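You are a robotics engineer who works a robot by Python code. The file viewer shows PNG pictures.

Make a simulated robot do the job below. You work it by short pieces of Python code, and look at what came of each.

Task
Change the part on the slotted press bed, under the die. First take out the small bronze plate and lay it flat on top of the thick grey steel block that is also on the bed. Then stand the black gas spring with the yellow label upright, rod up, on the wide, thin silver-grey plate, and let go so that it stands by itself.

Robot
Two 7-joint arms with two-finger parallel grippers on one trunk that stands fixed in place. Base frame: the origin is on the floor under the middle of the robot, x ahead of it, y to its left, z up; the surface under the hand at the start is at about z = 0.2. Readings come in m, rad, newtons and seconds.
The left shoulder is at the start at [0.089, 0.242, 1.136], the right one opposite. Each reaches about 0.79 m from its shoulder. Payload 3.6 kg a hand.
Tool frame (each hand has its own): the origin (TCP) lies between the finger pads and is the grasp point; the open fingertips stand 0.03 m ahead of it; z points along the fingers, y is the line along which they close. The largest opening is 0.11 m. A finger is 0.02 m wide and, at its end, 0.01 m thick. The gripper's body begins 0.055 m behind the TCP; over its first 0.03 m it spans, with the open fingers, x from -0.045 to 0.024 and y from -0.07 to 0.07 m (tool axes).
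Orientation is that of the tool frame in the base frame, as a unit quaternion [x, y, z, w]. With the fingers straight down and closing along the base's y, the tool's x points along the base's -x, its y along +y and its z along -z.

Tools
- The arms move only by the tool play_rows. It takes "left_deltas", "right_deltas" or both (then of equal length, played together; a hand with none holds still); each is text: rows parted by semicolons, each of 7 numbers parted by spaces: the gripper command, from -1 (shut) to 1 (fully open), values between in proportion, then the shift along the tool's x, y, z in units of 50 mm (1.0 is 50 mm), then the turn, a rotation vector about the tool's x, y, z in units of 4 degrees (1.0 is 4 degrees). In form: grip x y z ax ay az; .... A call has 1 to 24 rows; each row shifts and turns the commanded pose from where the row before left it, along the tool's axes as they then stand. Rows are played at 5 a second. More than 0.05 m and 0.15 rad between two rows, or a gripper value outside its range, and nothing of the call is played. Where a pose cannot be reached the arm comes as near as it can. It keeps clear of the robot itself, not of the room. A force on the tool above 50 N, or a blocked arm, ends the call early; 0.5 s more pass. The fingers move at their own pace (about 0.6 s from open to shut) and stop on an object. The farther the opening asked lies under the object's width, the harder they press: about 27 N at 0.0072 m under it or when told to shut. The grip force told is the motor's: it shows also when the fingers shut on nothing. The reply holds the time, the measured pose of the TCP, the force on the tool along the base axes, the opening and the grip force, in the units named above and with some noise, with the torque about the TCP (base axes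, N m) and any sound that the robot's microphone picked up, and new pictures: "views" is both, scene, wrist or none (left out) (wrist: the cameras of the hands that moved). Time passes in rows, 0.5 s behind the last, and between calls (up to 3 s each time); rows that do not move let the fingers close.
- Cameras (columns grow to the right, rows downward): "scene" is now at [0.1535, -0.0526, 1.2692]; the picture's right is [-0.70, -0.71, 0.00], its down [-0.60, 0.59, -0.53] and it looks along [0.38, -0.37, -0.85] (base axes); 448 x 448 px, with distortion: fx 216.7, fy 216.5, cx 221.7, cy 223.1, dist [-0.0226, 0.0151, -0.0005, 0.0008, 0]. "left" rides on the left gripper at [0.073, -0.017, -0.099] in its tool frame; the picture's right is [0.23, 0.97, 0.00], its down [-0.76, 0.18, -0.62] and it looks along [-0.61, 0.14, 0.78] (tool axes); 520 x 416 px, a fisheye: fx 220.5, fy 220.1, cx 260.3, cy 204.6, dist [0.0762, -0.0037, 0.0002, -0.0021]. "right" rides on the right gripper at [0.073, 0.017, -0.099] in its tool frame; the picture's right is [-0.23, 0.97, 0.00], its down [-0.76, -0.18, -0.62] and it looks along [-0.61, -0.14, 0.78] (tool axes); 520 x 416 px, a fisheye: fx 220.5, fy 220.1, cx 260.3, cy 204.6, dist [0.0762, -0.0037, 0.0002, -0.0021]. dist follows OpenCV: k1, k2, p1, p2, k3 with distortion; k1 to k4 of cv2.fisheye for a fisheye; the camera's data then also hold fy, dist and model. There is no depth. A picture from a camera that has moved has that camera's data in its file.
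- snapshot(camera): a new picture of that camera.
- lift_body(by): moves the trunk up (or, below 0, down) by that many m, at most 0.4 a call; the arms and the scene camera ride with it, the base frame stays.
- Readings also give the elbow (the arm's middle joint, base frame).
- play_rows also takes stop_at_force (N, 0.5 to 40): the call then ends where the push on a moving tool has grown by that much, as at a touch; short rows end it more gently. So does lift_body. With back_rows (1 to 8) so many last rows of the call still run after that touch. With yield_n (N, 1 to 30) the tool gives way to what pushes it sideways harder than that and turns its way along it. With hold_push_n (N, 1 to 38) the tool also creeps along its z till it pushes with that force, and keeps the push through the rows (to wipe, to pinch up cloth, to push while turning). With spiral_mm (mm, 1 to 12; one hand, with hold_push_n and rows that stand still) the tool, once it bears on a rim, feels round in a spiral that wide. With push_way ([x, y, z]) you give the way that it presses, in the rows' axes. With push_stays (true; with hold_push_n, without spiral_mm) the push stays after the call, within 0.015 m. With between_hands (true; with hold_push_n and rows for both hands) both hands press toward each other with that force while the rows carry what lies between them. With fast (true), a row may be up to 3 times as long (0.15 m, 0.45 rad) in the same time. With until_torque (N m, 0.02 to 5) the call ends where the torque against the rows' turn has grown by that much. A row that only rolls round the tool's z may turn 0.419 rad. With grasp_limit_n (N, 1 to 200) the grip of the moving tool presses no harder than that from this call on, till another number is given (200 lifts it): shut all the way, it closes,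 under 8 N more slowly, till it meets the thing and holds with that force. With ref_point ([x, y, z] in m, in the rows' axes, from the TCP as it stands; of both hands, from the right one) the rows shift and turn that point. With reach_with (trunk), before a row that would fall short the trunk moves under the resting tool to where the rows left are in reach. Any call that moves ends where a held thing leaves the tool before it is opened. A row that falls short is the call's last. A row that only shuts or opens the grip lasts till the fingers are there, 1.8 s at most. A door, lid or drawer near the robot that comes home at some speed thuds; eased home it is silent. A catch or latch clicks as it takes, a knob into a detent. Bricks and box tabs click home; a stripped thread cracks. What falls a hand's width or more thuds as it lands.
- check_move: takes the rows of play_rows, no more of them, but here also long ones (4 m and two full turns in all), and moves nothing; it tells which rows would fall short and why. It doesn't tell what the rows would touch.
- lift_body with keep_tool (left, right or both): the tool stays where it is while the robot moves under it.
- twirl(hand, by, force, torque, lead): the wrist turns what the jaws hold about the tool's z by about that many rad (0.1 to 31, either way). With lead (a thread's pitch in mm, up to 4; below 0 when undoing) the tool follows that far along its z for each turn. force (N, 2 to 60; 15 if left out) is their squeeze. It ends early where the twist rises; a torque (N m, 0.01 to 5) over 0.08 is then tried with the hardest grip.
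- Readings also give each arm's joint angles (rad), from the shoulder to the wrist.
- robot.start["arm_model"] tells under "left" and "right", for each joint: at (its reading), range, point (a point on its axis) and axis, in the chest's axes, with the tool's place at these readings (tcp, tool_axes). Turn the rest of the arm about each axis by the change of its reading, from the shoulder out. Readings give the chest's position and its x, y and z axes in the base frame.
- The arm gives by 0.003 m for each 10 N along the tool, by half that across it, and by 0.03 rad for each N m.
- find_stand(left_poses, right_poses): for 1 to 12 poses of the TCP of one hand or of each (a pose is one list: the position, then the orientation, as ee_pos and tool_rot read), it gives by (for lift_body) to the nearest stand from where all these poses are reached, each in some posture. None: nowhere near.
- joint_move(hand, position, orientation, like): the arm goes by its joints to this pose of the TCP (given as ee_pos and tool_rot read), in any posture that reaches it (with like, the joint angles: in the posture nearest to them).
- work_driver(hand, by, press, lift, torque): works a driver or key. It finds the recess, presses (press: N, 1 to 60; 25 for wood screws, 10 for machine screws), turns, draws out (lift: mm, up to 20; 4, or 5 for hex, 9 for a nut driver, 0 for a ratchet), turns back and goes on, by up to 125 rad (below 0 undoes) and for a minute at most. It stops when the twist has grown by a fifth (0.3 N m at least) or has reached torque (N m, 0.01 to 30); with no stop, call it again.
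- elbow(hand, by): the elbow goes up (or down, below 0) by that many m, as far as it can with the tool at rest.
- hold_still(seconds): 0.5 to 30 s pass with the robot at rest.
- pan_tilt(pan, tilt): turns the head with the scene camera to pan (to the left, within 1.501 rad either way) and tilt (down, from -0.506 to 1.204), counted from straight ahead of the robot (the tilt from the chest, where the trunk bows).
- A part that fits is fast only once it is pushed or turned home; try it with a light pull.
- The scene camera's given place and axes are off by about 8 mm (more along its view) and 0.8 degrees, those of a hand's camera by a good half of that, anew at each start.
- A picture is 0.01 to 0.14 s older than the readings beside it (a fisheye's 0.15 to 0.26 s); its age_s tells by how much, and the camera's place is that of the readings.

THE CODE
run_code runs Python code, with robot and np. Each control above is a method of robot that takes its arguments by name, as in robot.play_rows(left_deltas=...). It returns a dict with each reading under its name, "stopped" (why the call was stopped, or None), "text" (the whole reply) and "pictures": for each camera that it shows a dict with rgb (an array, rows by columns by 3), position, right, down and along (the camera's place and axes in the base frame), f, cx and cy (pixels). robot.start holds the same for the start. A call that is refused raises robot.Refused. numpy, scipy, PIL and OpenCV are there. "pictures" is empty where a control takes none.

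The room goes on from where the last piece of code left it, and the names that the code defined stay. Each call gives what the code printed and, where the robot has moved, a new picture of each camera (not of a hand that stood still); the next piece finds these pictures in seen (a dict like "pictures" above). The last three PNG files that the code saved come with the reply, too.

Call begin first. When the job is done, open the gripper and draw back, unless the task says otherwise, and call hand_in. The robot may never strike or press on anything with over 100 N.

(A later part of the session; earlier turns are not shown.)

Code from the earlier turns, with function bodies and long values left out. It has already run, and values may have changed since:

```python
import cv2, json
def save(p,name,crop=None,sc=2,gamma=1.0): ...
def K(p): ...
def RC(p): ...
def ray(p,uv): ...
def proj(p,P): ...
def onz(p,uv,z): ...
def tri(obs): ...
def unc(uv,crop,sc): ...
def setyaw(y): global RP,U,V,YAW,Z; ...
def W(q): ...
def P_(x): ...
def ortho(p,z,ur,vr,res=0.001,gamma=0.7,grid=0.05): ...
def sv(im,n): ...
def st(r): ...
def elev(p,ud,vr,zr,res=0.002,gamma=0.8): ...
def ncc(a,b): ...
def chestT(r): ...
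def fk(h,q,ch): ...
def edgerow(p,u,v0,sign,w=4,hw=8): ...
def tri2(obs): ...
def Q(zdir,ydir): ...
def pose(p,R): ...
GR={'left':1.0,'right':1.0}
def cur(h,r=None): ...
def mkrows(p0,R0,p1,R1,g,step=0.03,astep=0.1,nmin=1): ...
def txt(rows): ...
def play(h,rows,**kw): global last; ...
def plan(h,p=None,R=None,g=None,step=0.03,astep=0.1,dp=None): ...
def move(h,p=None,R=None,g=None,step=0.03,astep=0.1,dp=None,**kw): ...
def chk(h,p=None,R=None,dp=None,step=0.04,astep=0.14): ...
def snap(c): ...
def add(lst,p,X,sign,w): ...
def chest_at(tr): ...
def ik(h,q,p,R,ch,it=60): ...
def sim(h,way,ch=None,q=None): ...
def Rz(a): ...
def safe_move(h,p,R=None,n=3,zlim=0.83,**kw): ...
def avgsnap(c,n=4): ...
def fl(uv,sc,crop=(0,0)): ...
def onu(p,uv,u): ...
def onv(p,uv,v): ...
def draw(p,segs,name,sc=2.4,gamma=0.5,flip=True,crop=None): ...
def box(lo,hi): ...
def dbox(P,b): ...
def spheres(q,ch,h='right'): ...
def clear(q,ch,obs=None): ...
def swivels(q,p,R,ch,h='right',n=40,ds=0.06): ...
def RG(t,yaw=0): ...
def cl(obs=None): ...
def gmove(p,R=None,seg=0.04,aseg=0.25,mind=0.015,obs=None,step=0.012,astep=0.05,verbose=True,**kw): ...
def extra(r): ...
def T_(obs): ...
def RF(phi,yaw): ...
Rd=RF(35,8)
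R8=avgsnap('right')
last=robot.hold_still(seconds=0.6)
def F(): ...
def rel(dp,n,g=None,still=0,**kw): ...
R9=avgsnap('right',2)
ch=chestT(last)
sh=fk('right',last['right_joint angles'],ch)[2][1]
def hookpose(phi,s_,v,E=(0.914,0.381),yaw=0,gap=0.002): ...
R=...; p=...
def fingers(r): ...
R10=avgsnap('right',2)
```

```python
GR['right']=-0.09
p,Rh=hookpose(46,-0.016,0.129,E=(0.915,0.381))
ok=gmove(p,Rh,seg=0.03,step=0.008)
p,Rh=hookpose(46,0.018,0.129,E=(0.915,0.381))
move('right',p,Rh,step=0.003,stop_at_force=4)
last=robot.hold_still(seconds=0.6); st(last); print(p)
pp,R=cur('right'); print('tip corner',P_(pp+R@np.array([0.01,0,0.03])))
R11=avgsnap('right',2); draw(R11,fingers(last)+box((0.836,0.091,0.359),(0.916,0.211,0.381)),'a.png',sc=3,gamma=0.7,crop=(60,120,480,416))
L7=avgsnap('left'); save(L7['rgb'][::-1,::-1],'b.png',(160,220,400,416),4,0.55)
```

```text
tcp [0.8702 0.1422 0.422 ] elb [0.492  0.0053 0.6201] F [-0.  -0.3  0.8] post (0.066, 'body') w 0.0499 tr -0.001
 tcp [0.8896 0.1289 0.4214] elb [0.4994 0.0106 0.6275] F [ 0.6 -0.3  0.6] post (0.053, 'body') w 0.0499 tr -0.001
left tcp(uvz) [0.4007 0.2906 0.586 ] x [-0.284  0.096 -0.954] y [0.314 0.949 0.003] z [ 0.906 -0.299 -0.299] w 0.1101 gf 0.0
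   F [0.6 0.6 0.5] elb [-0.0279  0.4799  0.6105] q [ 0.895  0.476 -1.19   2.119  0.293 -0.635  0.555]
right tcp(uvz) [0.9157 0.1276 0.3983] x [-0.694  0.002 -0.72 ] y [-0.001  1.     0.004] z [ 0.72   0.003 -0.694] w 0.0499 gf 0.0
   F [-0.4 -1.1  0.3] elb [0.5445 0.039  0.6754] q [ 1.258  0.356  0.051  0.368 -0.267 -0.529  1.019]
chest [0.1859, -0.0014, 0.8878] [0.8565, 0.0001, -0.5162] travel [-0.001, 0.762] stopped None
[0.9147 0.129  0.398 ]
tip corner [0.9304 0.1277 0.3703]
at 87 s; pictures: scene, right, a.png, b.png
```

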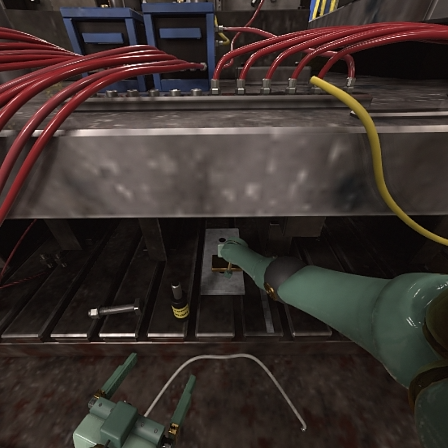

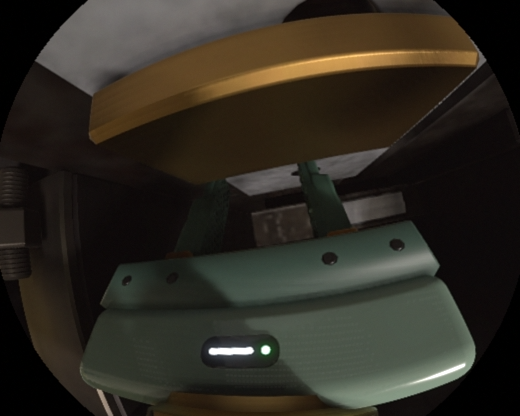

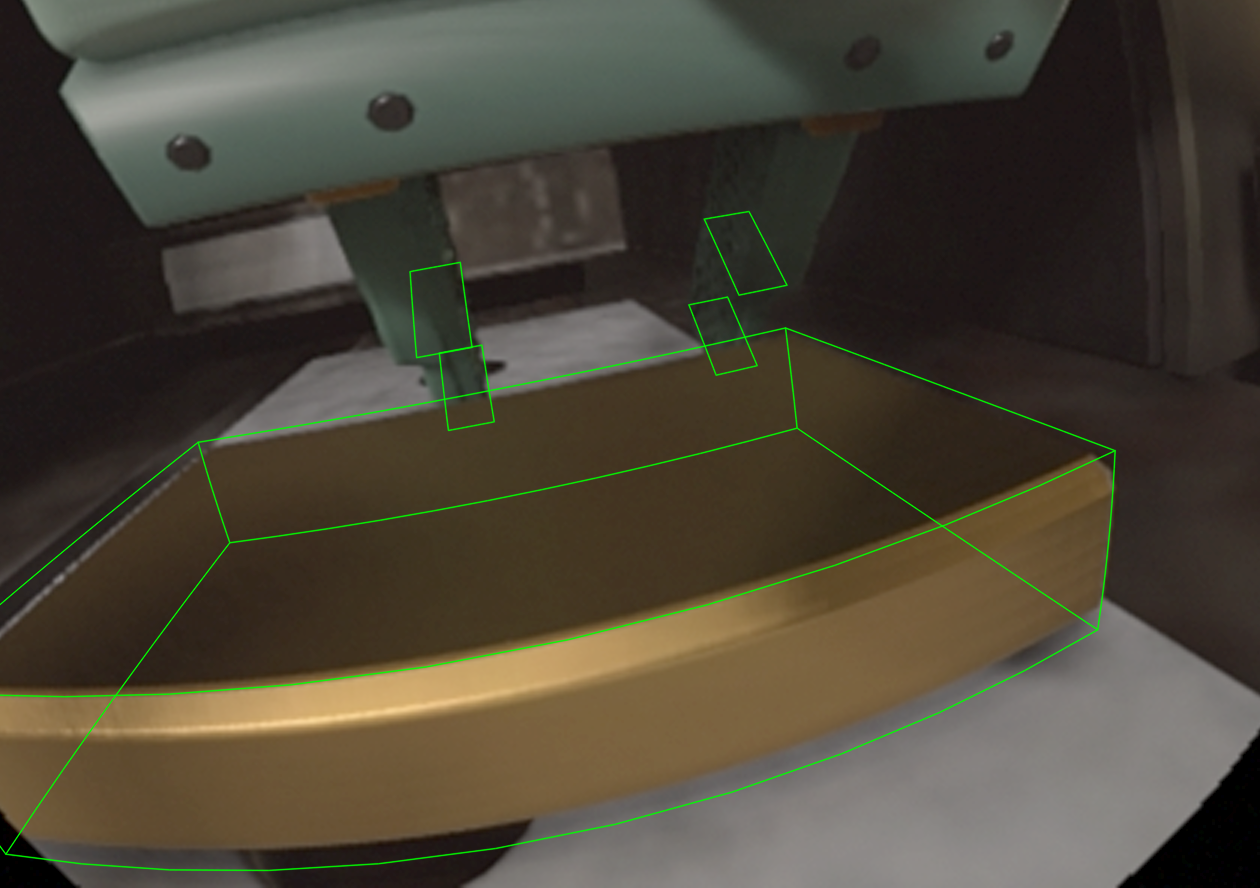

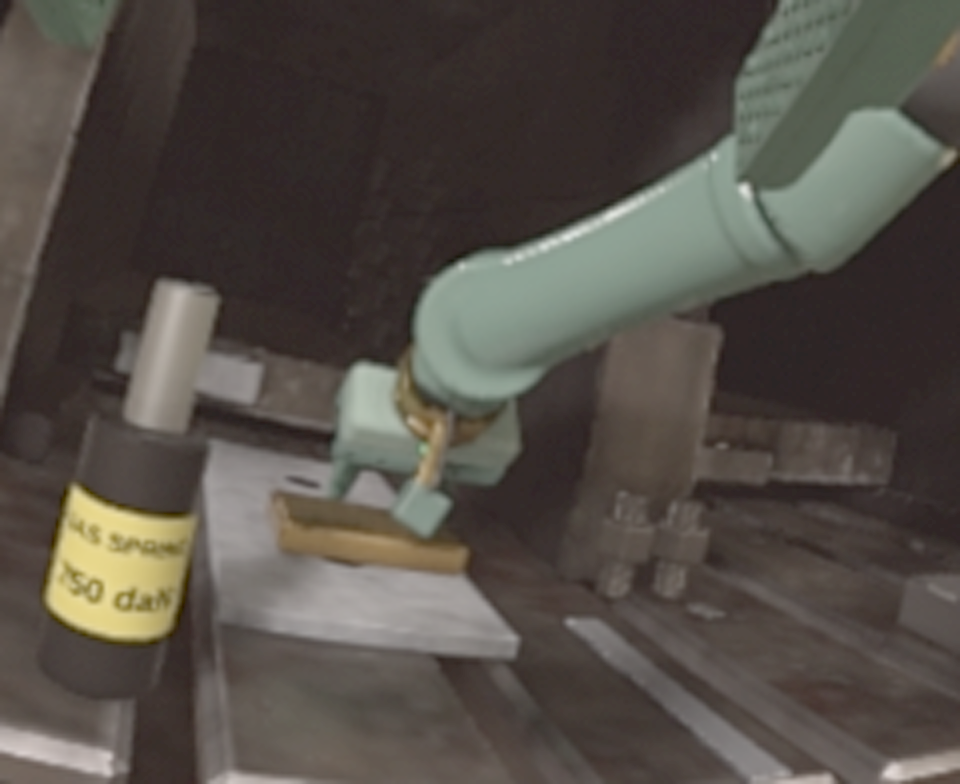

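```python
rel((-0.025,0.003,-0.003),10,still=2,stop_at_force=30); print(P_(last['right_ee_pos']),F(),last['right_torque'])
pp,R=cur('right'); print('tip corner',P_(pp+R@np.array([0.01,0,0.03])))
R12=avgsnap('right',2)
sv(np.hstack([ortho(p,0.380,(0.72,0.98),(0.03,0.29),res=0.0004,grid=0.02) for p in (R11,R12)]),'c.png')
```

```text
[0.8936 0.1314 0.3994] [ 8.6 -0.8  8.6] [-0.12, -0.17, -0.08]
tip corner [0.9086 0.1315 0.3716]
at 90 s; pictures: scene, right, c.png
```

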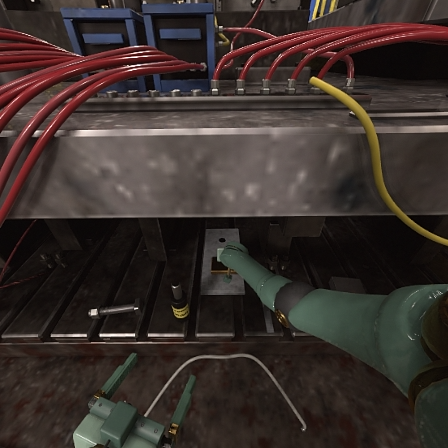

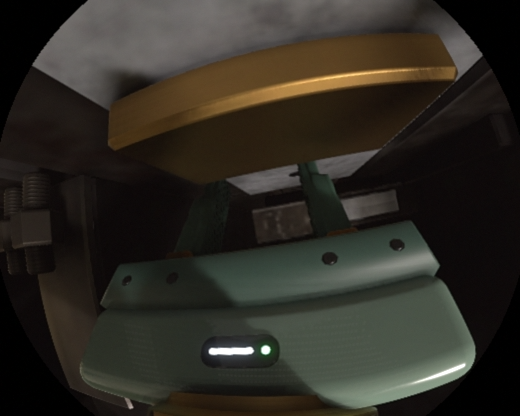

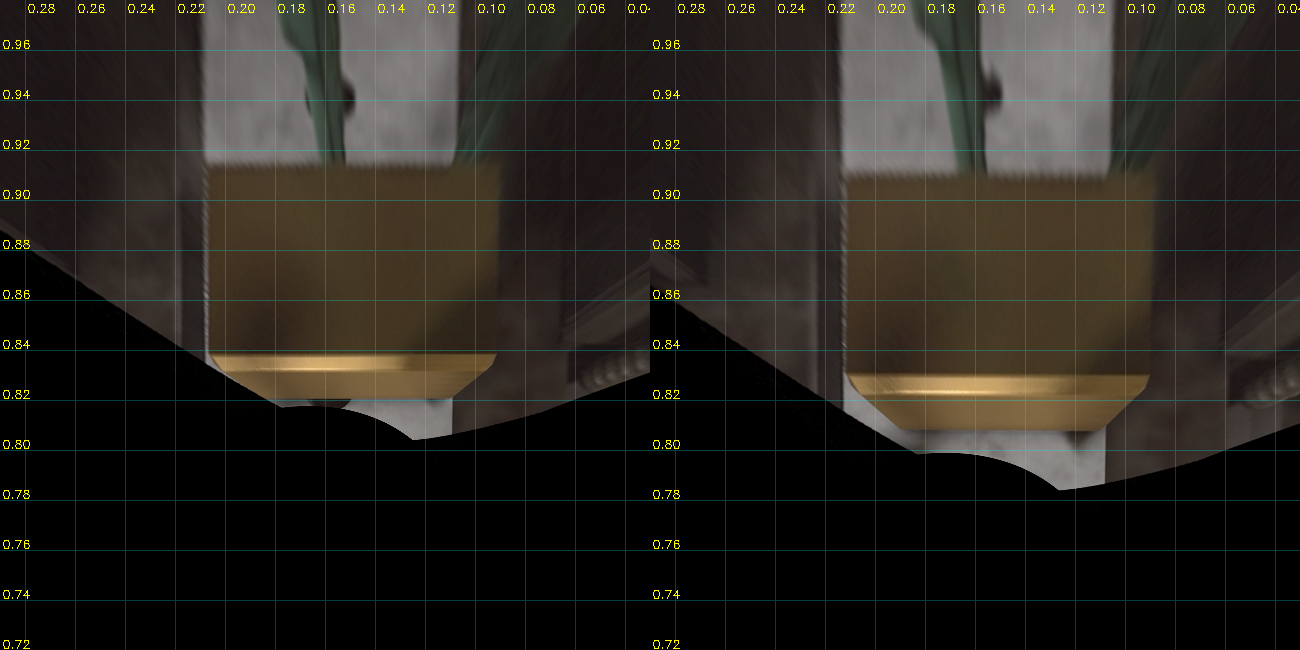

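```python
for i in range(3):
    rel((-0.026,0.007,0.0),10,still=2,stop_at_force=20); 
    pp,R=cur('right'); print(P_(last['right_ee_pos']),F(),'tip corner',P_(pp+R@np.array([0.01,0,0.03])),cl(['beam','spring']))
    if last['stopped']: break
R13=avgsnap('right',2)
sv(ortho(R13,0.380,(0.68,0.94),(0.03,0.29),res=0.0004,grid=0.02),'c.png')
L8=avgsnap('left'); save(L8['rgb'][::-1,::-1],'b.png',(160,220,400,416),4,0.55)
```

```text
[0.8681 0.1385 0.4034] [ 8.7 -2.4 13.6] tip corner [0.8833 0.1387 0.3757] {'beam': (0.106, 'fore'), 'spring': (0.085, 'wrist')}
[0.8417 0.1439 0.4046] [ 9.2 -1.5 14.8] tip corner [0.857  0.1441 0.377 ] {'beam': (0.123, 'fore'), 'spring': (0.073, 'wrist')}
  >> ["stopped in row 12 (right hand): the force on the tool changed by as much as was asked; the commanded pose now lies on the row's line, as far along as the tool got"]
STOPPED stopped in row 12 (right hand): the force on the tool changed by as much as was asked; the commanded pose now lies on the row's line, as far along as the tool got
[0.8167 0.1515 0.4046] [0.2 0.4 2.6] tip corner [0.8322 0.1518 0.377 ] {'beam': (0.135, 'wrist'), 'spring': (0.057, 'body')}
at 98 s; pictures: scene, right, c.png, b.png
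```

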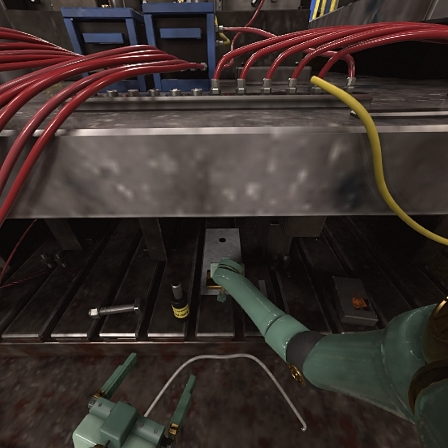

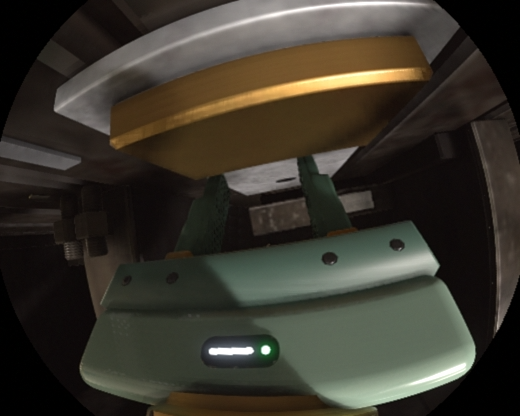

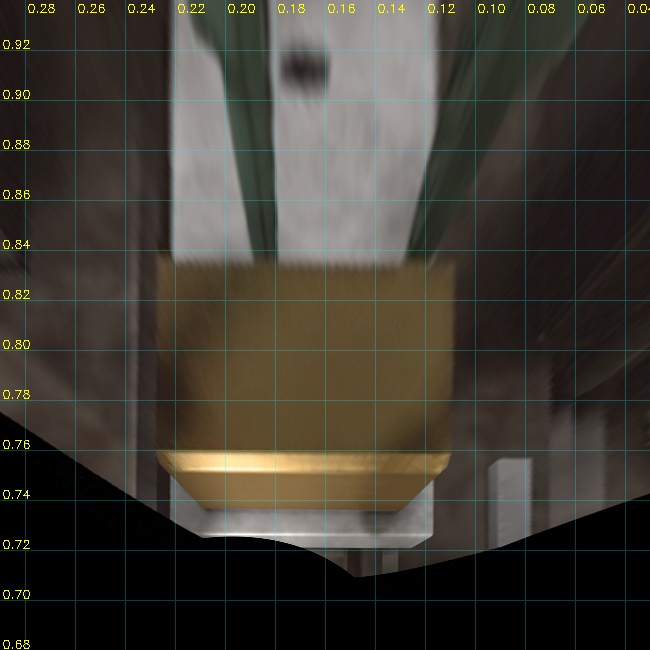

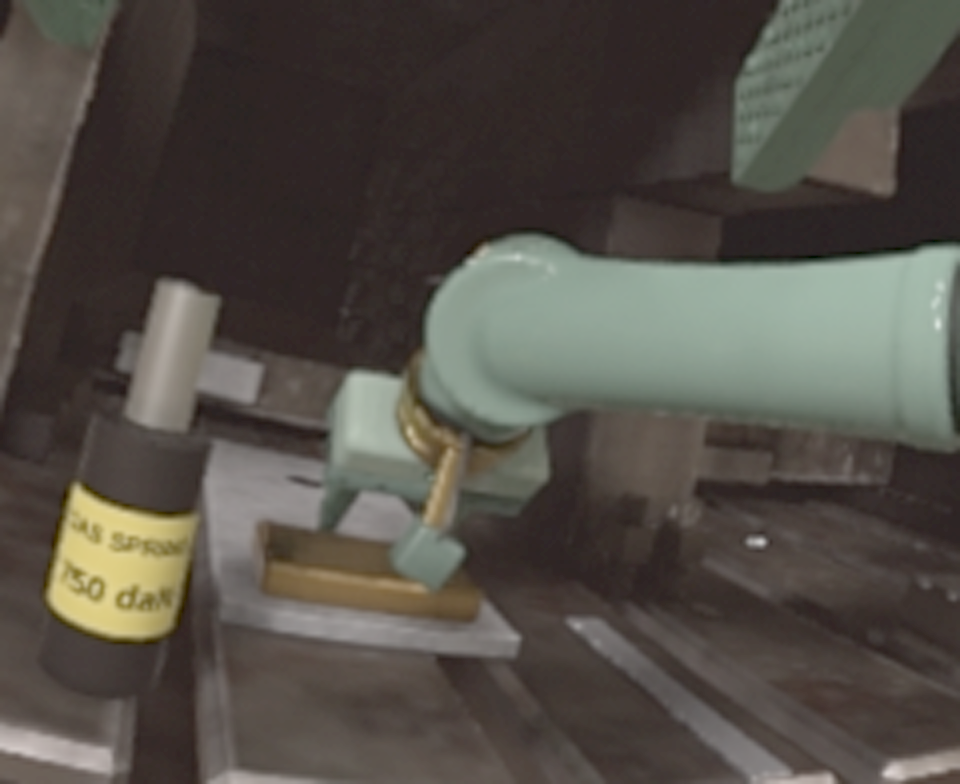

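```python
move('right',dp=(0.004,0,0.03),step=0.005); print(P_(last['right_ee_pos']),F())
GR['right']=1.0
ok=gmove((0.795,0.163,0.434),RG(15),seg=0.03,aseg=0.3,mind=0.012)
last=robot.hold_still(seconds=0.6); st(last); print(cl())
R14=avgsnap('right',2)
sv(ortho(R14,0.380,(0.70,0.90),(0.06,0.28),res=0.0003,grid=0.01),'c.png')
draw(R14,fingers(last),'a.png',sc=2,gamma=0.7)
```

```text
[0.8214 0.1521 0.4355] [0.8 0.6 0.4]
 tcp [0.816  0.1554 0.435 ] elb [ 0.445  -0.022   0.5941] F [ 1.5  0.1 -0.7] spring (0.064, 'body') w 0.1096 tr -0.001
 tcp [0.814  0.1547 0.4353] elb [ 0.462  -0.048   0.6048] F [-0.6 -0.6  0.4] beam (0.069, 'fore') w 0.1096 tr -0.001
 tcp [0.8069 0.1575 0.4345] elb [ 0.4829 -0.0624  0.6177] F [-0.2 -0.6  0.3] beam (0.045, 'fore') w 0.1096 tr -0.001
 tcp [0.8053 0.1592 0.4341] elb [ 0.5058 -0.0611  0.6313] F [-0.4 -0.8 -0.6] beam (0.026, 'fore') w 0.1096 tr -0.001
 tcp [0.8001 0.1612 0.4344] elb [ 0.5299 -0.0517  0.6508] F [ 0.6 -0.3  0.1] beam (0.012, 'fore') w 0.1096 tr -0.001
 tcp [0.7938 0.1621 0.4344] elb [ 0.5423 -0.0308  0.6639] F [ 0.1 -0.4  0. ] beam (0.011, 'fore') w 0.1096 tr -0.001
left tcp(uvz) [0.3996 0.2902 0.5863] x [-0.285  0.096 -0.954] y [0.311 0.95  0.002] z [ 0.907 -0.296 -0.301] w 0.1101 gf 0.1
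   F [-0.4 -0.3 -0.1] elb [-0.0279  0.4799  0.6105] q [ 0.895  0.476 -1.189  2.119  0.293 -0.635  0.555]
right tcp(uvz) [0.7938 0.1619 0.4343] x [ 0.005 -0.967 -0.256] y [-1.    -0.004 -0.005] z [ 0.004  0.256 -0.967] w 0.1096 gf 0.1
   F [-1.1 -0.5 -0.5] elb [ 0.5423 -0.0308  0.6639] q [ 1.1    0.552 -0.166  0.927  1.26  -1.616 -0.555]
chest [0.1862, -0.0009, 0.8885] [0.8565, 0.0001, -0.5162] travel [-0.001, 0.762] stopped None
{'beam': (0.011, 'fore'), 'die': (0.064, 'upper'), 'post': (0.089, 'wrist'), 'studs': (0.097, 'cam'), 'postL': (0.196, 'body'), 'spring': (0.092, 'body')}
at 110 s; pictures: scene, right, c.png, a.png
```

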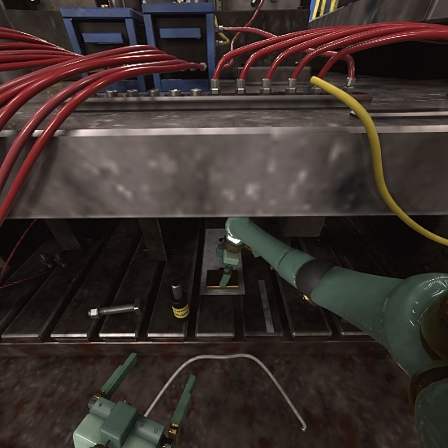

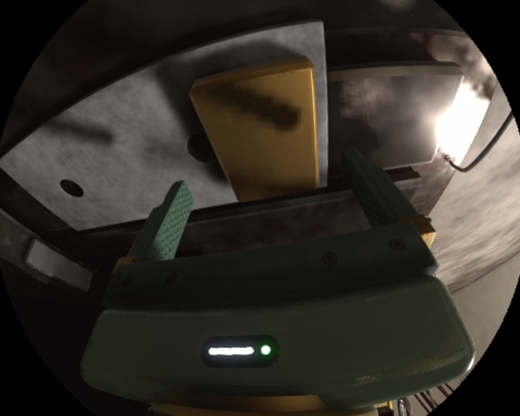

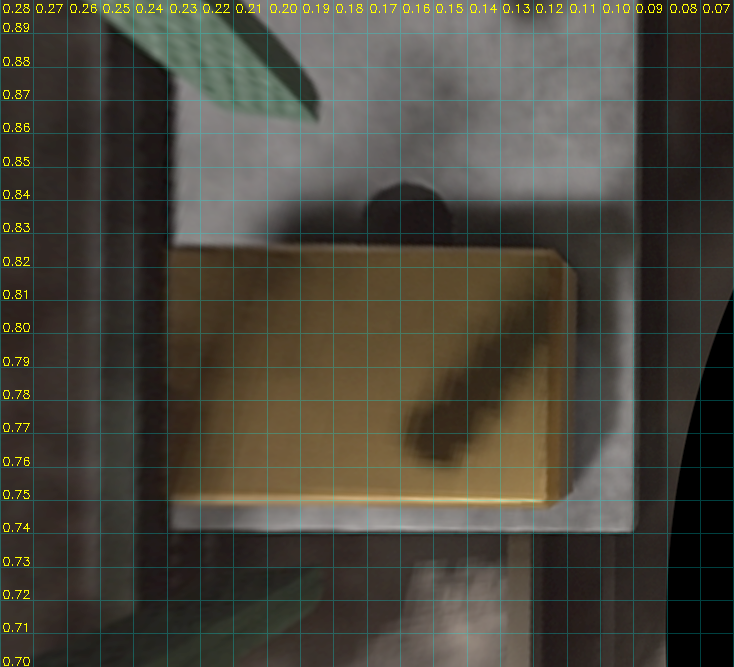

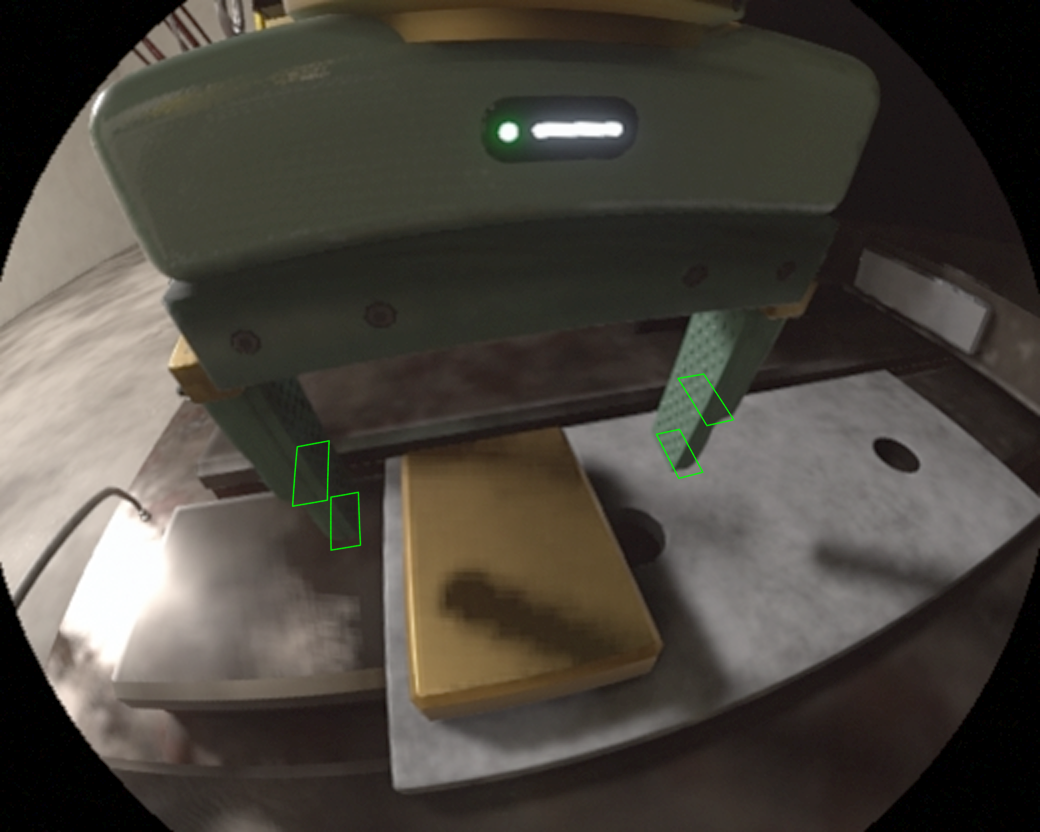

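```python
last=robot.elbow(hand='right',by=-0.025); print(extra(last),P_(last['right_elbow']),cl(['beam']))
Rp=RG(15,0.5)
move('right',(0.787,0.164,0.415),Rp,step=0.005); print(P_(last['right_ee_pos']),F(),cl(['beam']))
move('right',(0.787,0.164,0.3935),Rp,step=0.003,stop_at_force=3)
last=robot.hold_still(seconds=0.6); st(last); print(cl(['beam']))
R15=avgsnap('right',2)
sv(ortho(R15,0.380,(0.70,0.90),(0.06,0.28),res=0.0003,grid=0.01),'c.png')
draw(R15,fingers(last),'a.png',sc=2,gamma=0.7)
```

```text
[] [ 0.5348 -0.0126  0.6568] {'beam': (0.025, 'fore')}
[0.7861 0.1644 0.4156] [0.2 0.8 0.4] {'beam': (0.034, 'fore')}
left tcp(uvz) [0.3996 0.2902 0.5863] x [-0.285  0.096 -0.954] y [0.311 0.95  0.002] z [ 0.907 -0.296 -0.301] w 0.1101 gf 0.1
   F [-0.9 -0.3 -0.4] elb [-0.0295  0.4774  0.6131] q [ 0.895  0.476 -1.19   2.115  0.291 -0.632  0.555]
right tcp(uvz) [0.7862 0.1631 0.3927] x [ 0.004 -0.966 -0.259] y [-1.    -0.004  0.   ] z [-0.002  0.259 -0.966] w 0.1096 gf 0.0
   F [ 0.1  0.4 -0.2] elb [ 0.5355 -0.0017  0.6582] q [ 1.117  0.442 -0.028  0.752  1.075 -1.511 -0.724]
chest [0.1853, 0.0013, 0.8869] [0.8572, 0.0001, -0.515] travel [-0.001, 0.762] stopped None
{'beam': (0.042, 'fore')}
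at 115 s; pictures: scene, right, c.png, a.png
```

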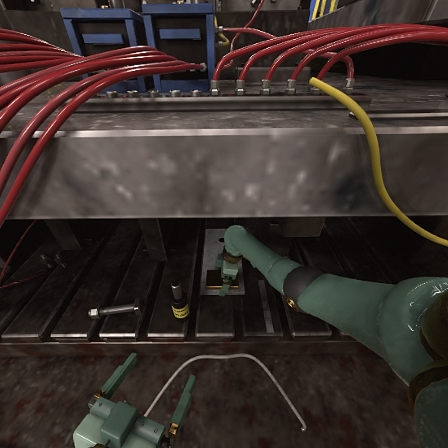

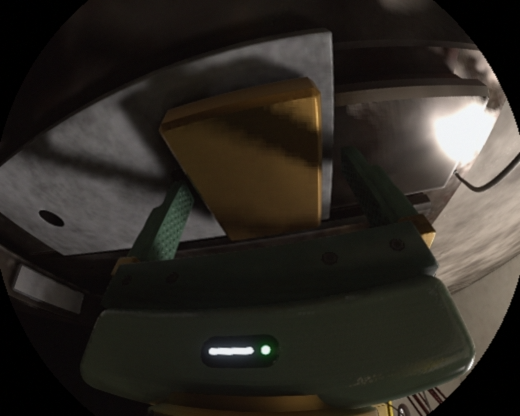

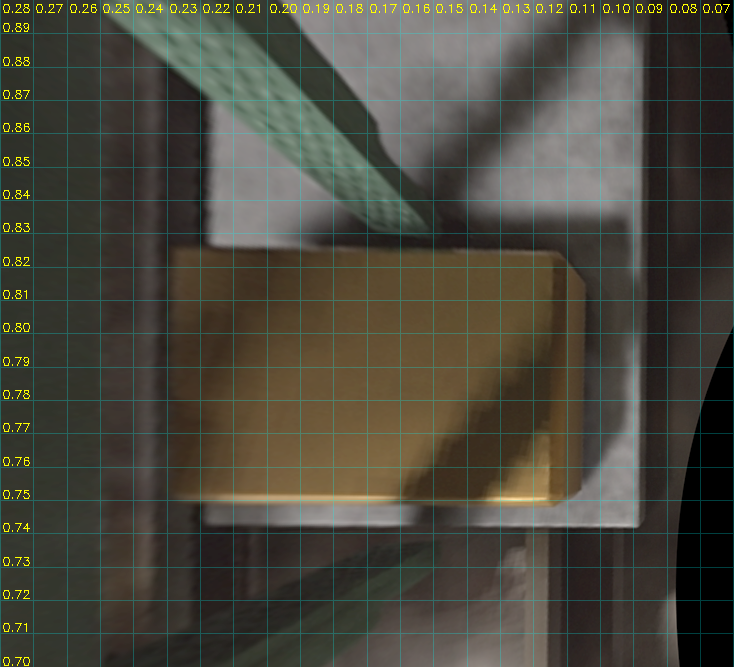

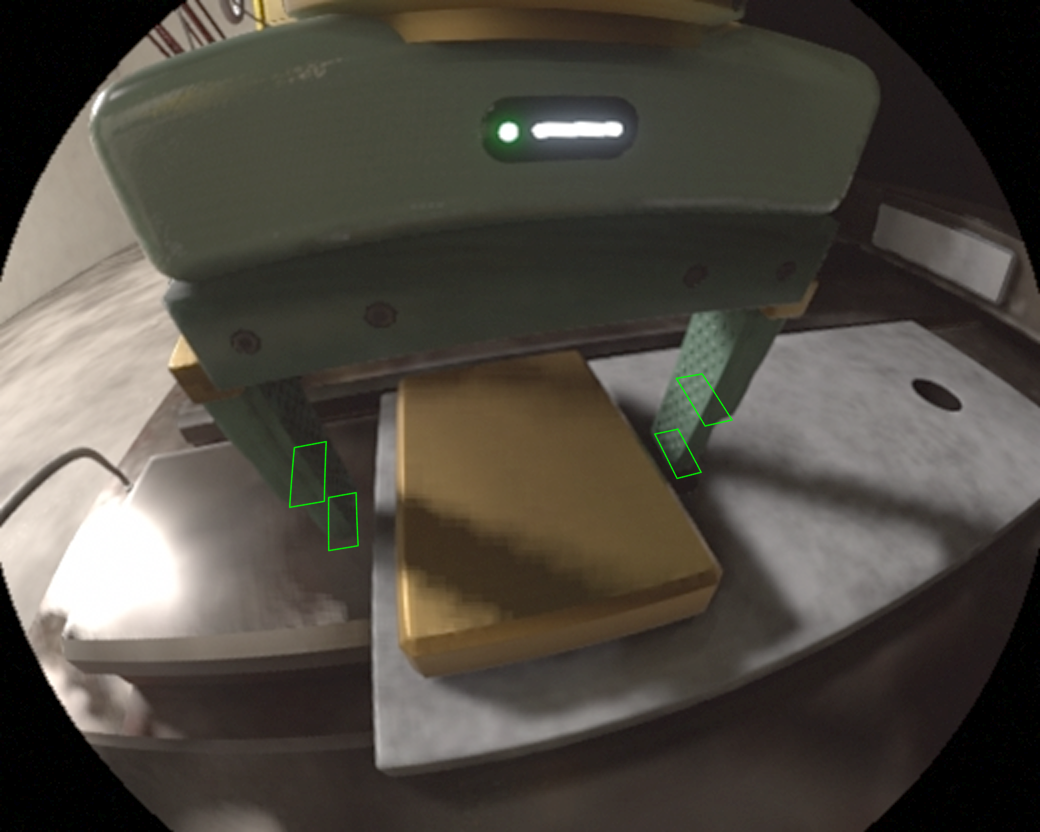

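```python
move('right',(0.787,0.1635,0.3965),Rp,step=0.003)
rel((0,0,0),1,g=0.75,still=1); rel((0,0,0),1,g=0.55,still=2); print(P_(last['right_ee_pos']),F(),last['right_gripper_width'],last['right_gripper_force'])
rel((0,0,0),1,g=0.35,still=1)
GR['right']=-1.0
rel((0,0,0),1,still=4); print(P_(last['right_ee_pos']),F(),last['right_gripper_width'],last['right_gripper_force'])
Rg0=avgsnap('right',2)
rel((0,0,0.018),9,still=4); print(P_(last['right_ee_pos']),F(),P_(last['right_torque']),last['right_gripper_width'],last['right_gripper_force'],cl(['beam']))
R16=avgsnap('right',2)
sv(np.hstack([cv2.resize((255*(p['rgb'][::-1,::-1][140:400,130:420]/255.)**0.7).astype(np.uint8),None,fx=2.3,fy=2.3,interpolation=cv2.INTER_CUBIC) for p in (Rg0,R16)]),'a.png')
L9=avgsnap('left'); save(L9['rgb'][::-1,::-1],'b.png',(180,260,340,416),6,0.55)
```

```text
[0.7878 0.1656 0.3957] [-0.1  0.4  0.1] 0.0857 0.0
[0.7874 0.164  0.396 ] [1.6 1.3 0.3] 0.0798 26.7
[0.7878 0.1645 0.4138] [  0.6  -0.3 -15.5] [-0.0421  0.0287 -0.02  ] 0.0799 25.2 {'beam': (0.033, 'fore')}
at 123 s; pictures: scene, right, a.png, b.png
```

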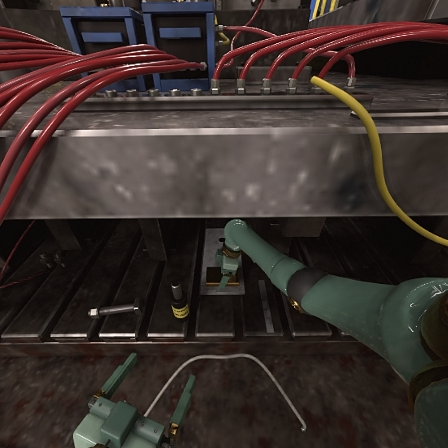

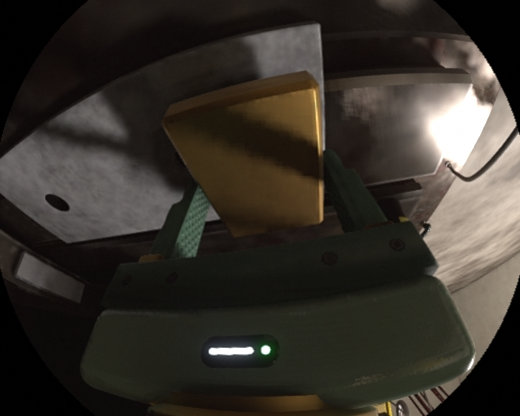

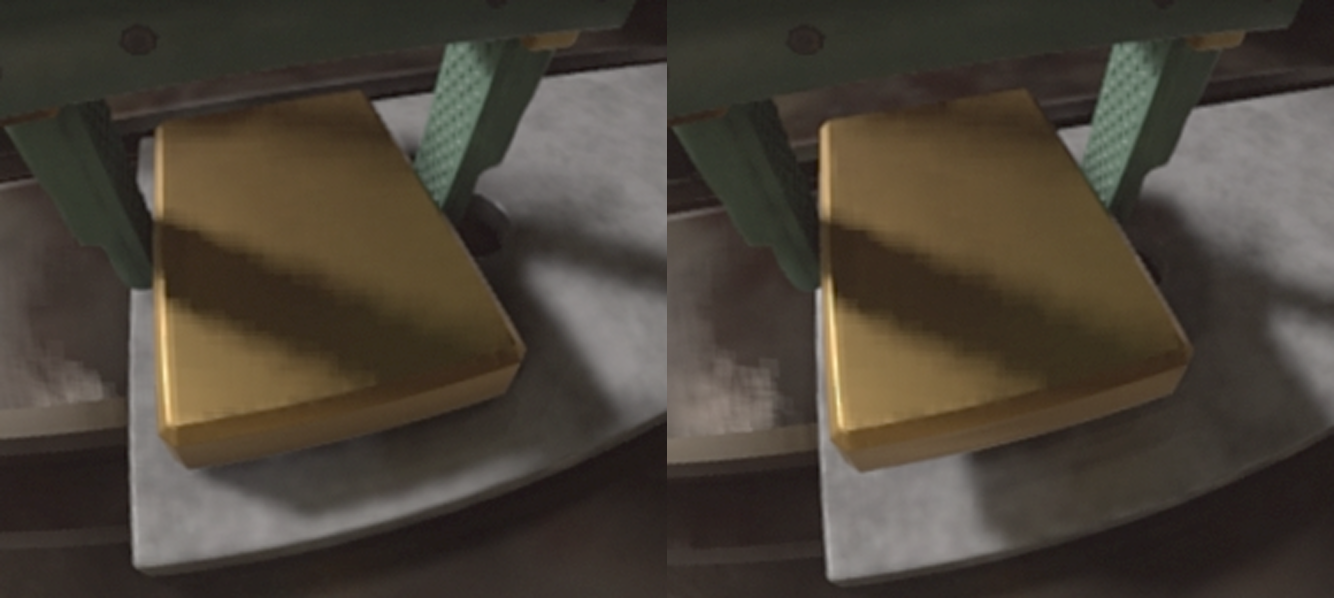

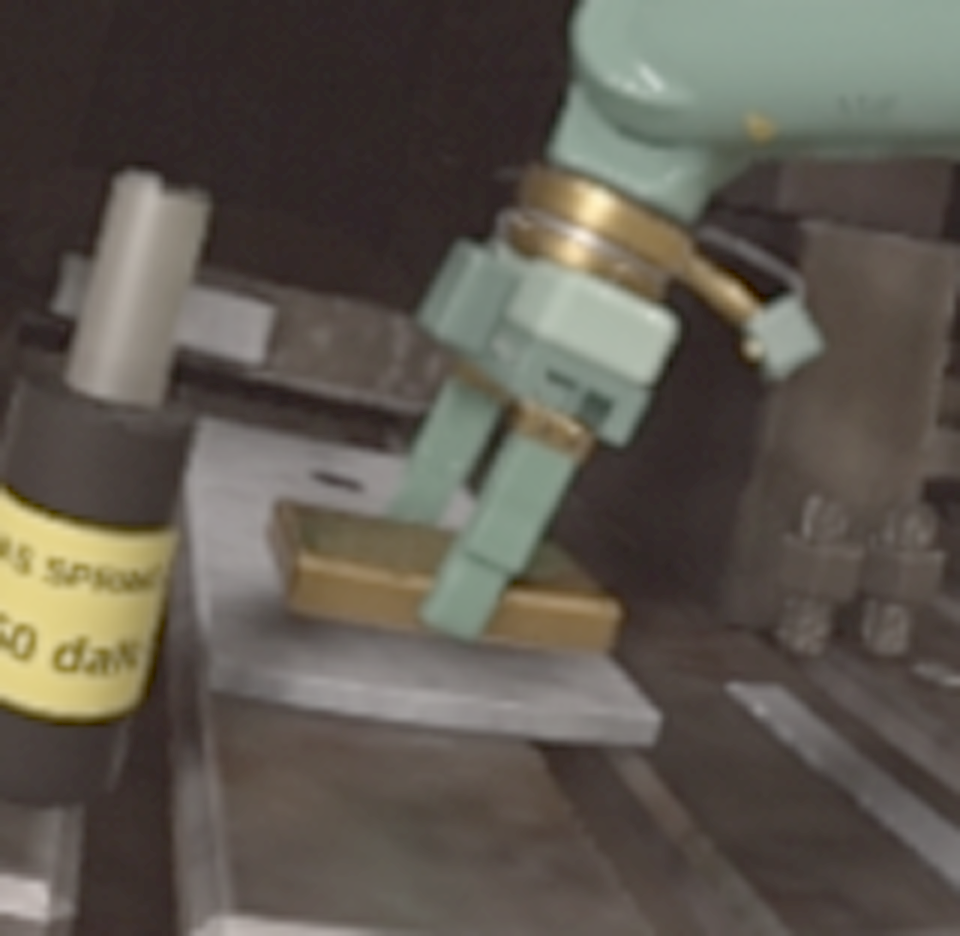

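```python
ok=gmove((0.70,0.155,0.418),RG(15),seg=0.045,step=0.007,astep=0.035)
if ok: ok=gmove((0.63,0.11,0.425),RG(15,-12),seg=0.045,step=0.007,astep=0.035)
if ok: ok=gmove((0.625,-0.03,0.44),RG(15,-48),seg=0.05,step=0.007,astep=0.035)
last=robot.hold_still(seconds=0.5); st(last)
R17=avgsnap('right',2)
sv(np.hstack([cv2.resize((255*(p['rgb'][::-1,::-1][140:400,130:420]/255.)**0.7).astype(np.uint8),None,fx=2.3,fy=2.3,interpolation=cv2.INTER_CUBIC) for p in (R16,R17)]),'a.png')
```

```text
tcp [0.7435 0.1608 0.416 ] elb [ 0.4971 -0.0372  0.6276] F [  0.   0. -16.] beam (0.045, 'fore') w 0.0799 tr -0.001
 tcp [0.7012 0.1546 0.4171] elb [ 0.464 -0.061  0.605] F [ -0.4  -0.3 -16.4] beam (0.057, 'wrist') w 0.0799 tr -0.001
 tcp [0.6647 0.1335 0.4222] elb [ 0.4316 -0.092   0.595 ] F [ -0.3   1.2 -15. ] beam (0.052, 'wrist') w 0.0799 tr -0.001
 tcp [0.6299 0.1087 0.4244] elb [ 0.3971 -0.1233  0.5905] F [ -0.4  -0.1 -16. ] beam (0.061, 'wrist') w 0.0799 tr -0.001
 tcp [0.6279 0.0619 0.4287] elb [ 0.3706 -0.1468  0.5928] F [  0.3   0.3 -14.9] beam (0.053, 'wrist') w 0.0799 tr -0.001
 tcp [0.6262 0.0177 0.4336] elb [ 0.3478 -0.1665  0.5956] F [  0.4   0.1 -15. ] beam (0.062, 'wrist') w 0.0799 tr -0.001
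 tcp [ 0.6255 -0.031   0.4404] elb [ 0.3234 -0.1779  0.6024] F [ -0.6  -0.3 -16.4] beam (0.07, 'wrist') w 0.0799 tr -0.001
left tcp(uvz) [0.4006 0.2904 0.5854] x [-0.285  0.096 -0.954] y [0.311 0.95  0.002] z [ 0.907 -0.296 -0.301] w 0.1101 gf 0.0
   F [ 0.3  0.4 -0.2] elb [-0.027   0.4751  0.6103] q [ 0.895  0.476 -1.189  2.119  0.293 -0.635  0.555]
right tcp(uvz) [ 0.6266 -0.0314  0.4408] x [-0.718 -0.645 -0.262] y [-0.669  0.743  0.002] z [ 0.194  0.176 -0.965] w 0.0799 gf 26.5
   F [  0.2   0.5 -15.4] elb [ 0.3235 -0.1785  0.6006] q [ 0.122  0.318  0.539  1.998  1.117 -1.799  0.283]
chest [0.1873, -0.0003, 0.888] [0.856, 0.0006, -0.5169] travel [-0.001, 0.762] stopped None
at 136 s; pictures: scene, right, a.png
```

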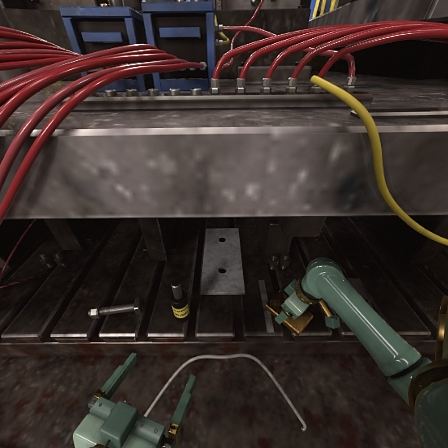

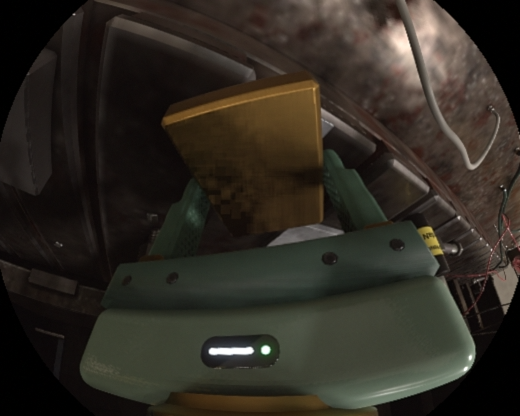

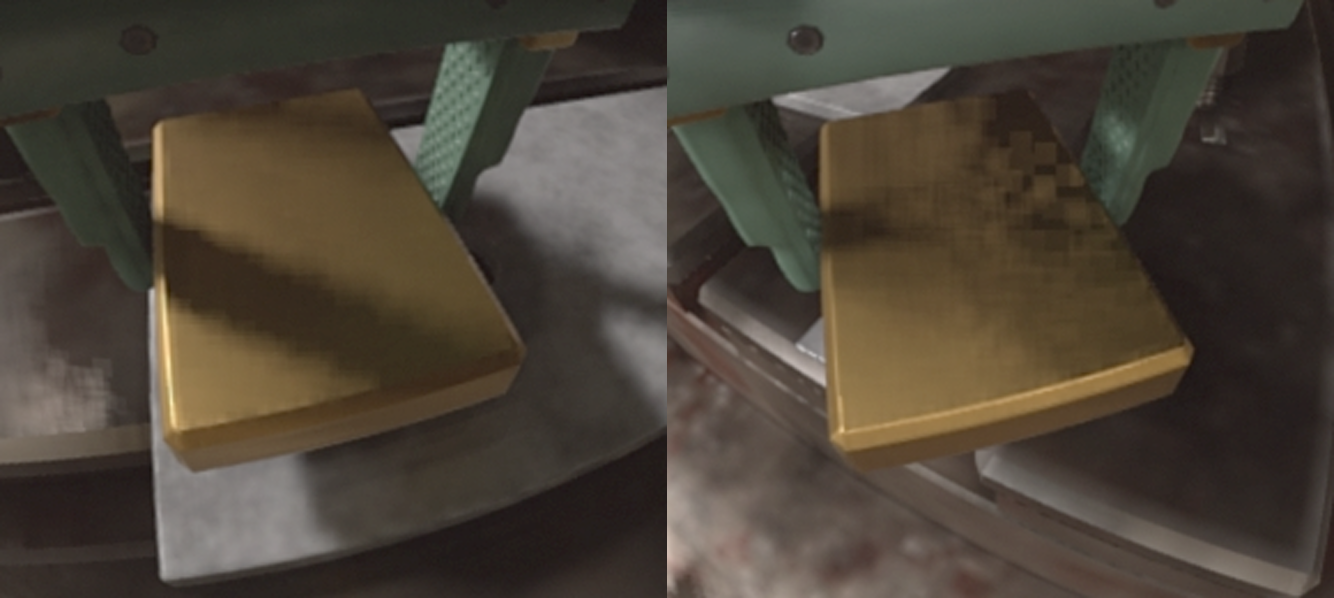

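```python
ok=gmove((0.635,-0.14,0.45),RG(15,-85),seg=0.05,step=0.007,astep=0.035)
last=robot.hold_still(seconds=0.5)
R18=avgsnap('right',2); H10=avgsnap('scene',3)
sv(np.hstack([ortho(p,0.39,(0.55,0.85),(-0.40,-0.1),res=0.0005,grid=0.02) for p in (R18,H10)]),'b.png')
```

```text
tcp [ 0.6276 -0.0674  0.4448] elb [ 0.3095 -0.1826  0.6038] F [ -0.5  -0.3 -14.8] beam (0.073, 'wrist') w 0.0799 tr -0.001
 tcp [ 0.633  -0.1032  0.4459] elb [ 0.3053 -0.1853  0.603 ] F [ -0.2  -1.2 -16.3] beam (0.07, 'wrist') w 0.0799 tr -0.001
 tcp [ 0.6346 -0.1388  0.4507] elb [ 0.3006 -0.1798  0.6033] F [  0.    0.  -15.1] beam (0.072, 'wrist') w 0.0799 tr -0.001
at 141 s; pictures: scene, right, b.png
```

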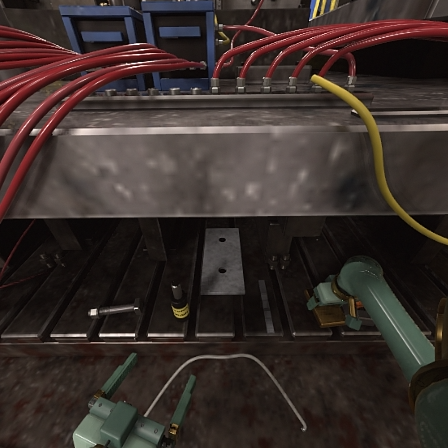

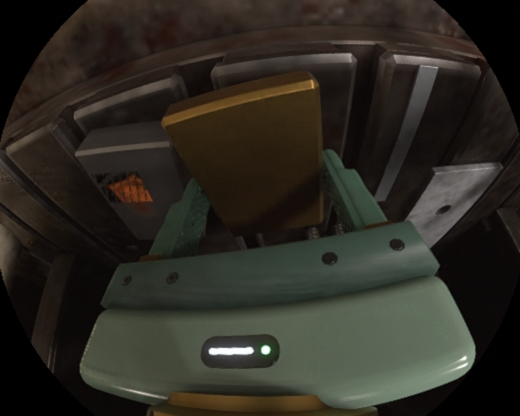

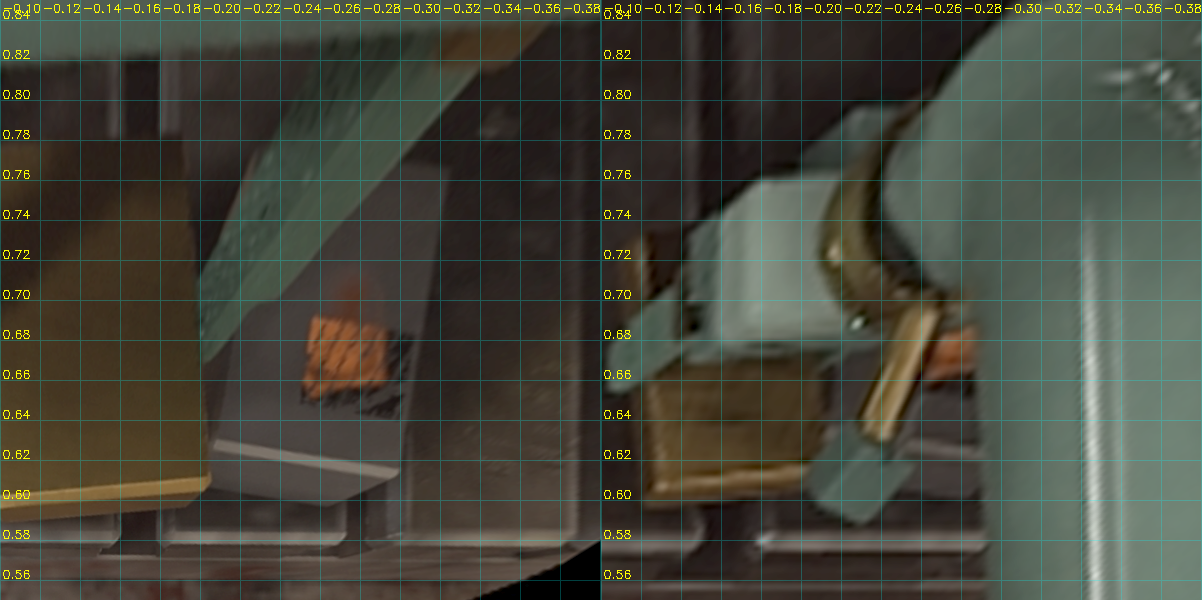

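```python
Rpl=RG(15,-99)
ok=gmove((0.655,-0.24,0.448),Rpl,seg=0.055,step=0.007,astep=0.035)
if ok: ok=gmove((0.692,-0.2655,0.441),Rpl,seg=0.055,step=0.007,astep=0.035)
last=robot.hold_still(seconds=0.5); st(last)
R19=avgsnap('right',2)
sv(np.hstack([ortho(R19,z,(0.57,0.83),(-0.39,-0.14),res=0.0004,grid=0.02) for z in (0.39,0.425)]),'b.png')
```

```text
tcp [ 0.6452 -0.191   0.4492] elb [ 0.305  -0.1937  0.6122] F [  0.2   0.1 -14.9] beam (0.075, 'wrist') w 0.0799 tr -0.001
 tcp [ 0.6548 -0.2395  0.4477] elb [ 0.3172 -0.2088  0.6193] F [  0.9  -0.6 -16. ] beam (0.092, 'body') w 0.0799 tr -0.001
 tcp [ 0.6914 -0.2663  0.4408] elb [ 0.3575 -0.2103  0.6239] F [  1.   -0.7 -15.1] beam (0.091, 'wrist') w 0.0799 tr -0.001
left tcp(uvz) [0.4006 0.2901 0.5855] x [-0.285  0.097 -0.954] y [0.312 0.95  0.003] z [ 0.906 -0.297 -0.301] w 0.1101 gf 0.0
   F [-0.4 -0.4 -0.3] elb [-0.0275  0.4777  0.6073] q [ 0.895  0.476 -1.189  2.117  0.293 -0.634  0.553]
right tcp(uvz) [ 0.6914 -0.2664  0.4406] x [-0.953  0.153 -0.263] y [0.158 0.987 0.002] z [ 0.26  -0.04  -0.965] w 0.0799 gf 25.7
   F [  0.1   0.1 -15.9] elb [ 0.3575 -0.2103  0.6239] q [ 0.131  0.445  1.007  1.538  1.079 -1.672  0.546]
chest [0.1874, -0.0011, 0.8886] [0.8566, 0.0009, -0.516] travel [-0.001, 0.762] stopped None
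at 148 s; pictures: scene, right, b.png
```

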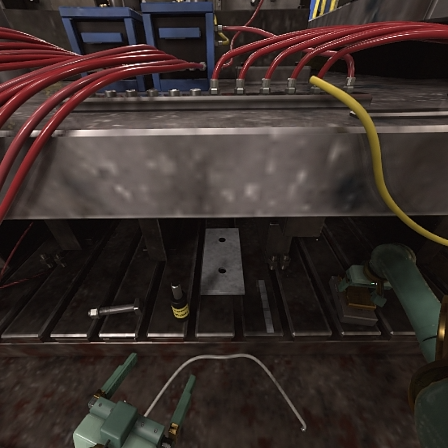

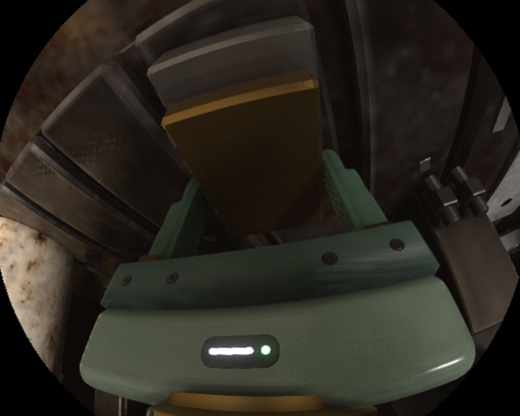

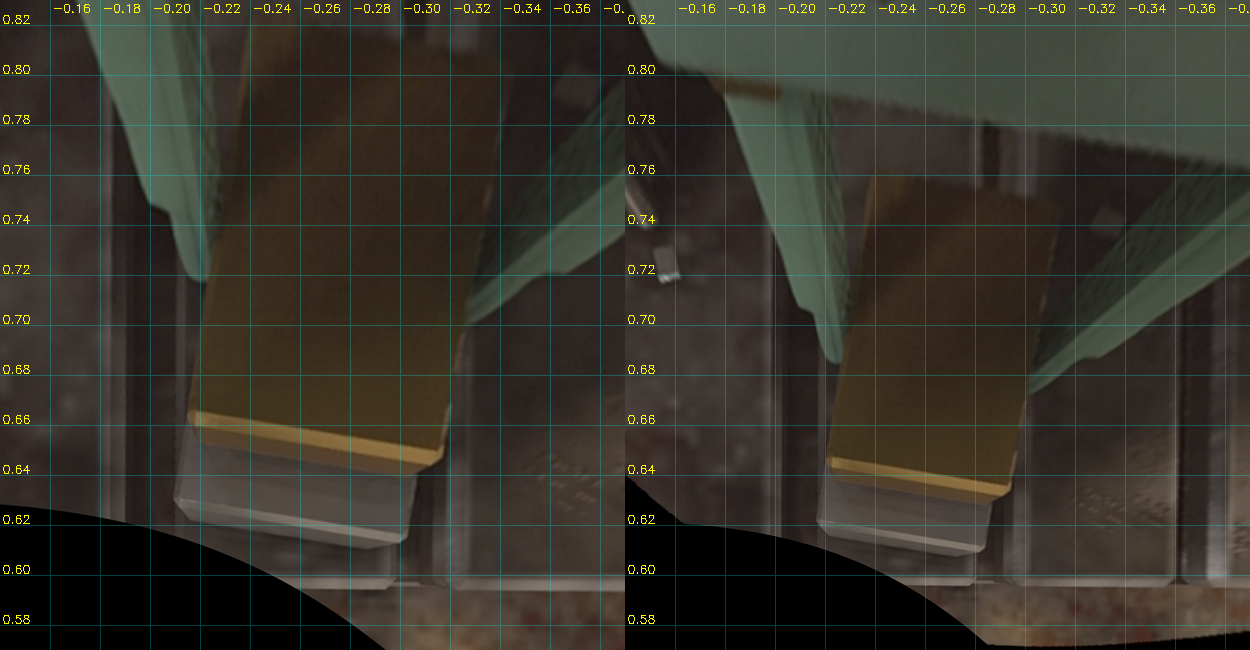

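```python
rel((0,0,-0.024),12,stop_at_force=8)
last=robot.hold_still(seconds=0.6); print(P_(last['right_ee_pos']),F(),P_(last['right_torque']))
for i in range(8):
    if F()[2]>-2: break
    rel((0,0,-0.0012),1,still=3); print(P_(last['right_ee_pos']),F(),P_(last['right_torque']))
R20=avgsnap('right',2); save(R20['rgb'][::-1,::-1],'a.png',None,2,0.7)
```

```text
>> ["stopped in row 12 (right hand): the force on the tool changed by as much as was asked; the commanded pose now lies on the row's line, as far along as the tool got"]
STOPPED stopped in row 12 (right hand): the force on the tool changed by as much as was asked; the commanded pose now lies on the row's line, as far along as the tool got
[ 0.6917 -0.2659  0.4236] [  0.9   1.  -15. ] [-0.0273  0.0993 -0.01  ]
[ 0.6914 -0.2658  0.4236] [  0.6  -0.4 -12. ] [-0.0972  0.1707  0.02  ]
[ 0.6918 -0.2663  0.4236] [ 0.4  0.6 -7.2] [-0.241  -0.0541 -0.06  ]
[ 0.6916 -0.2662  0.4236] [ 2.9 -0.7 -4.6] [-0.2206 -0.1321 -0.01  ]
[ 0.6914 -0.2661  0.4236] [ 2.5 -0.4 -0.9] [-0.1892  0.1646 -0.16  ]
at 155 s; pictures: scene, right, a.png
```

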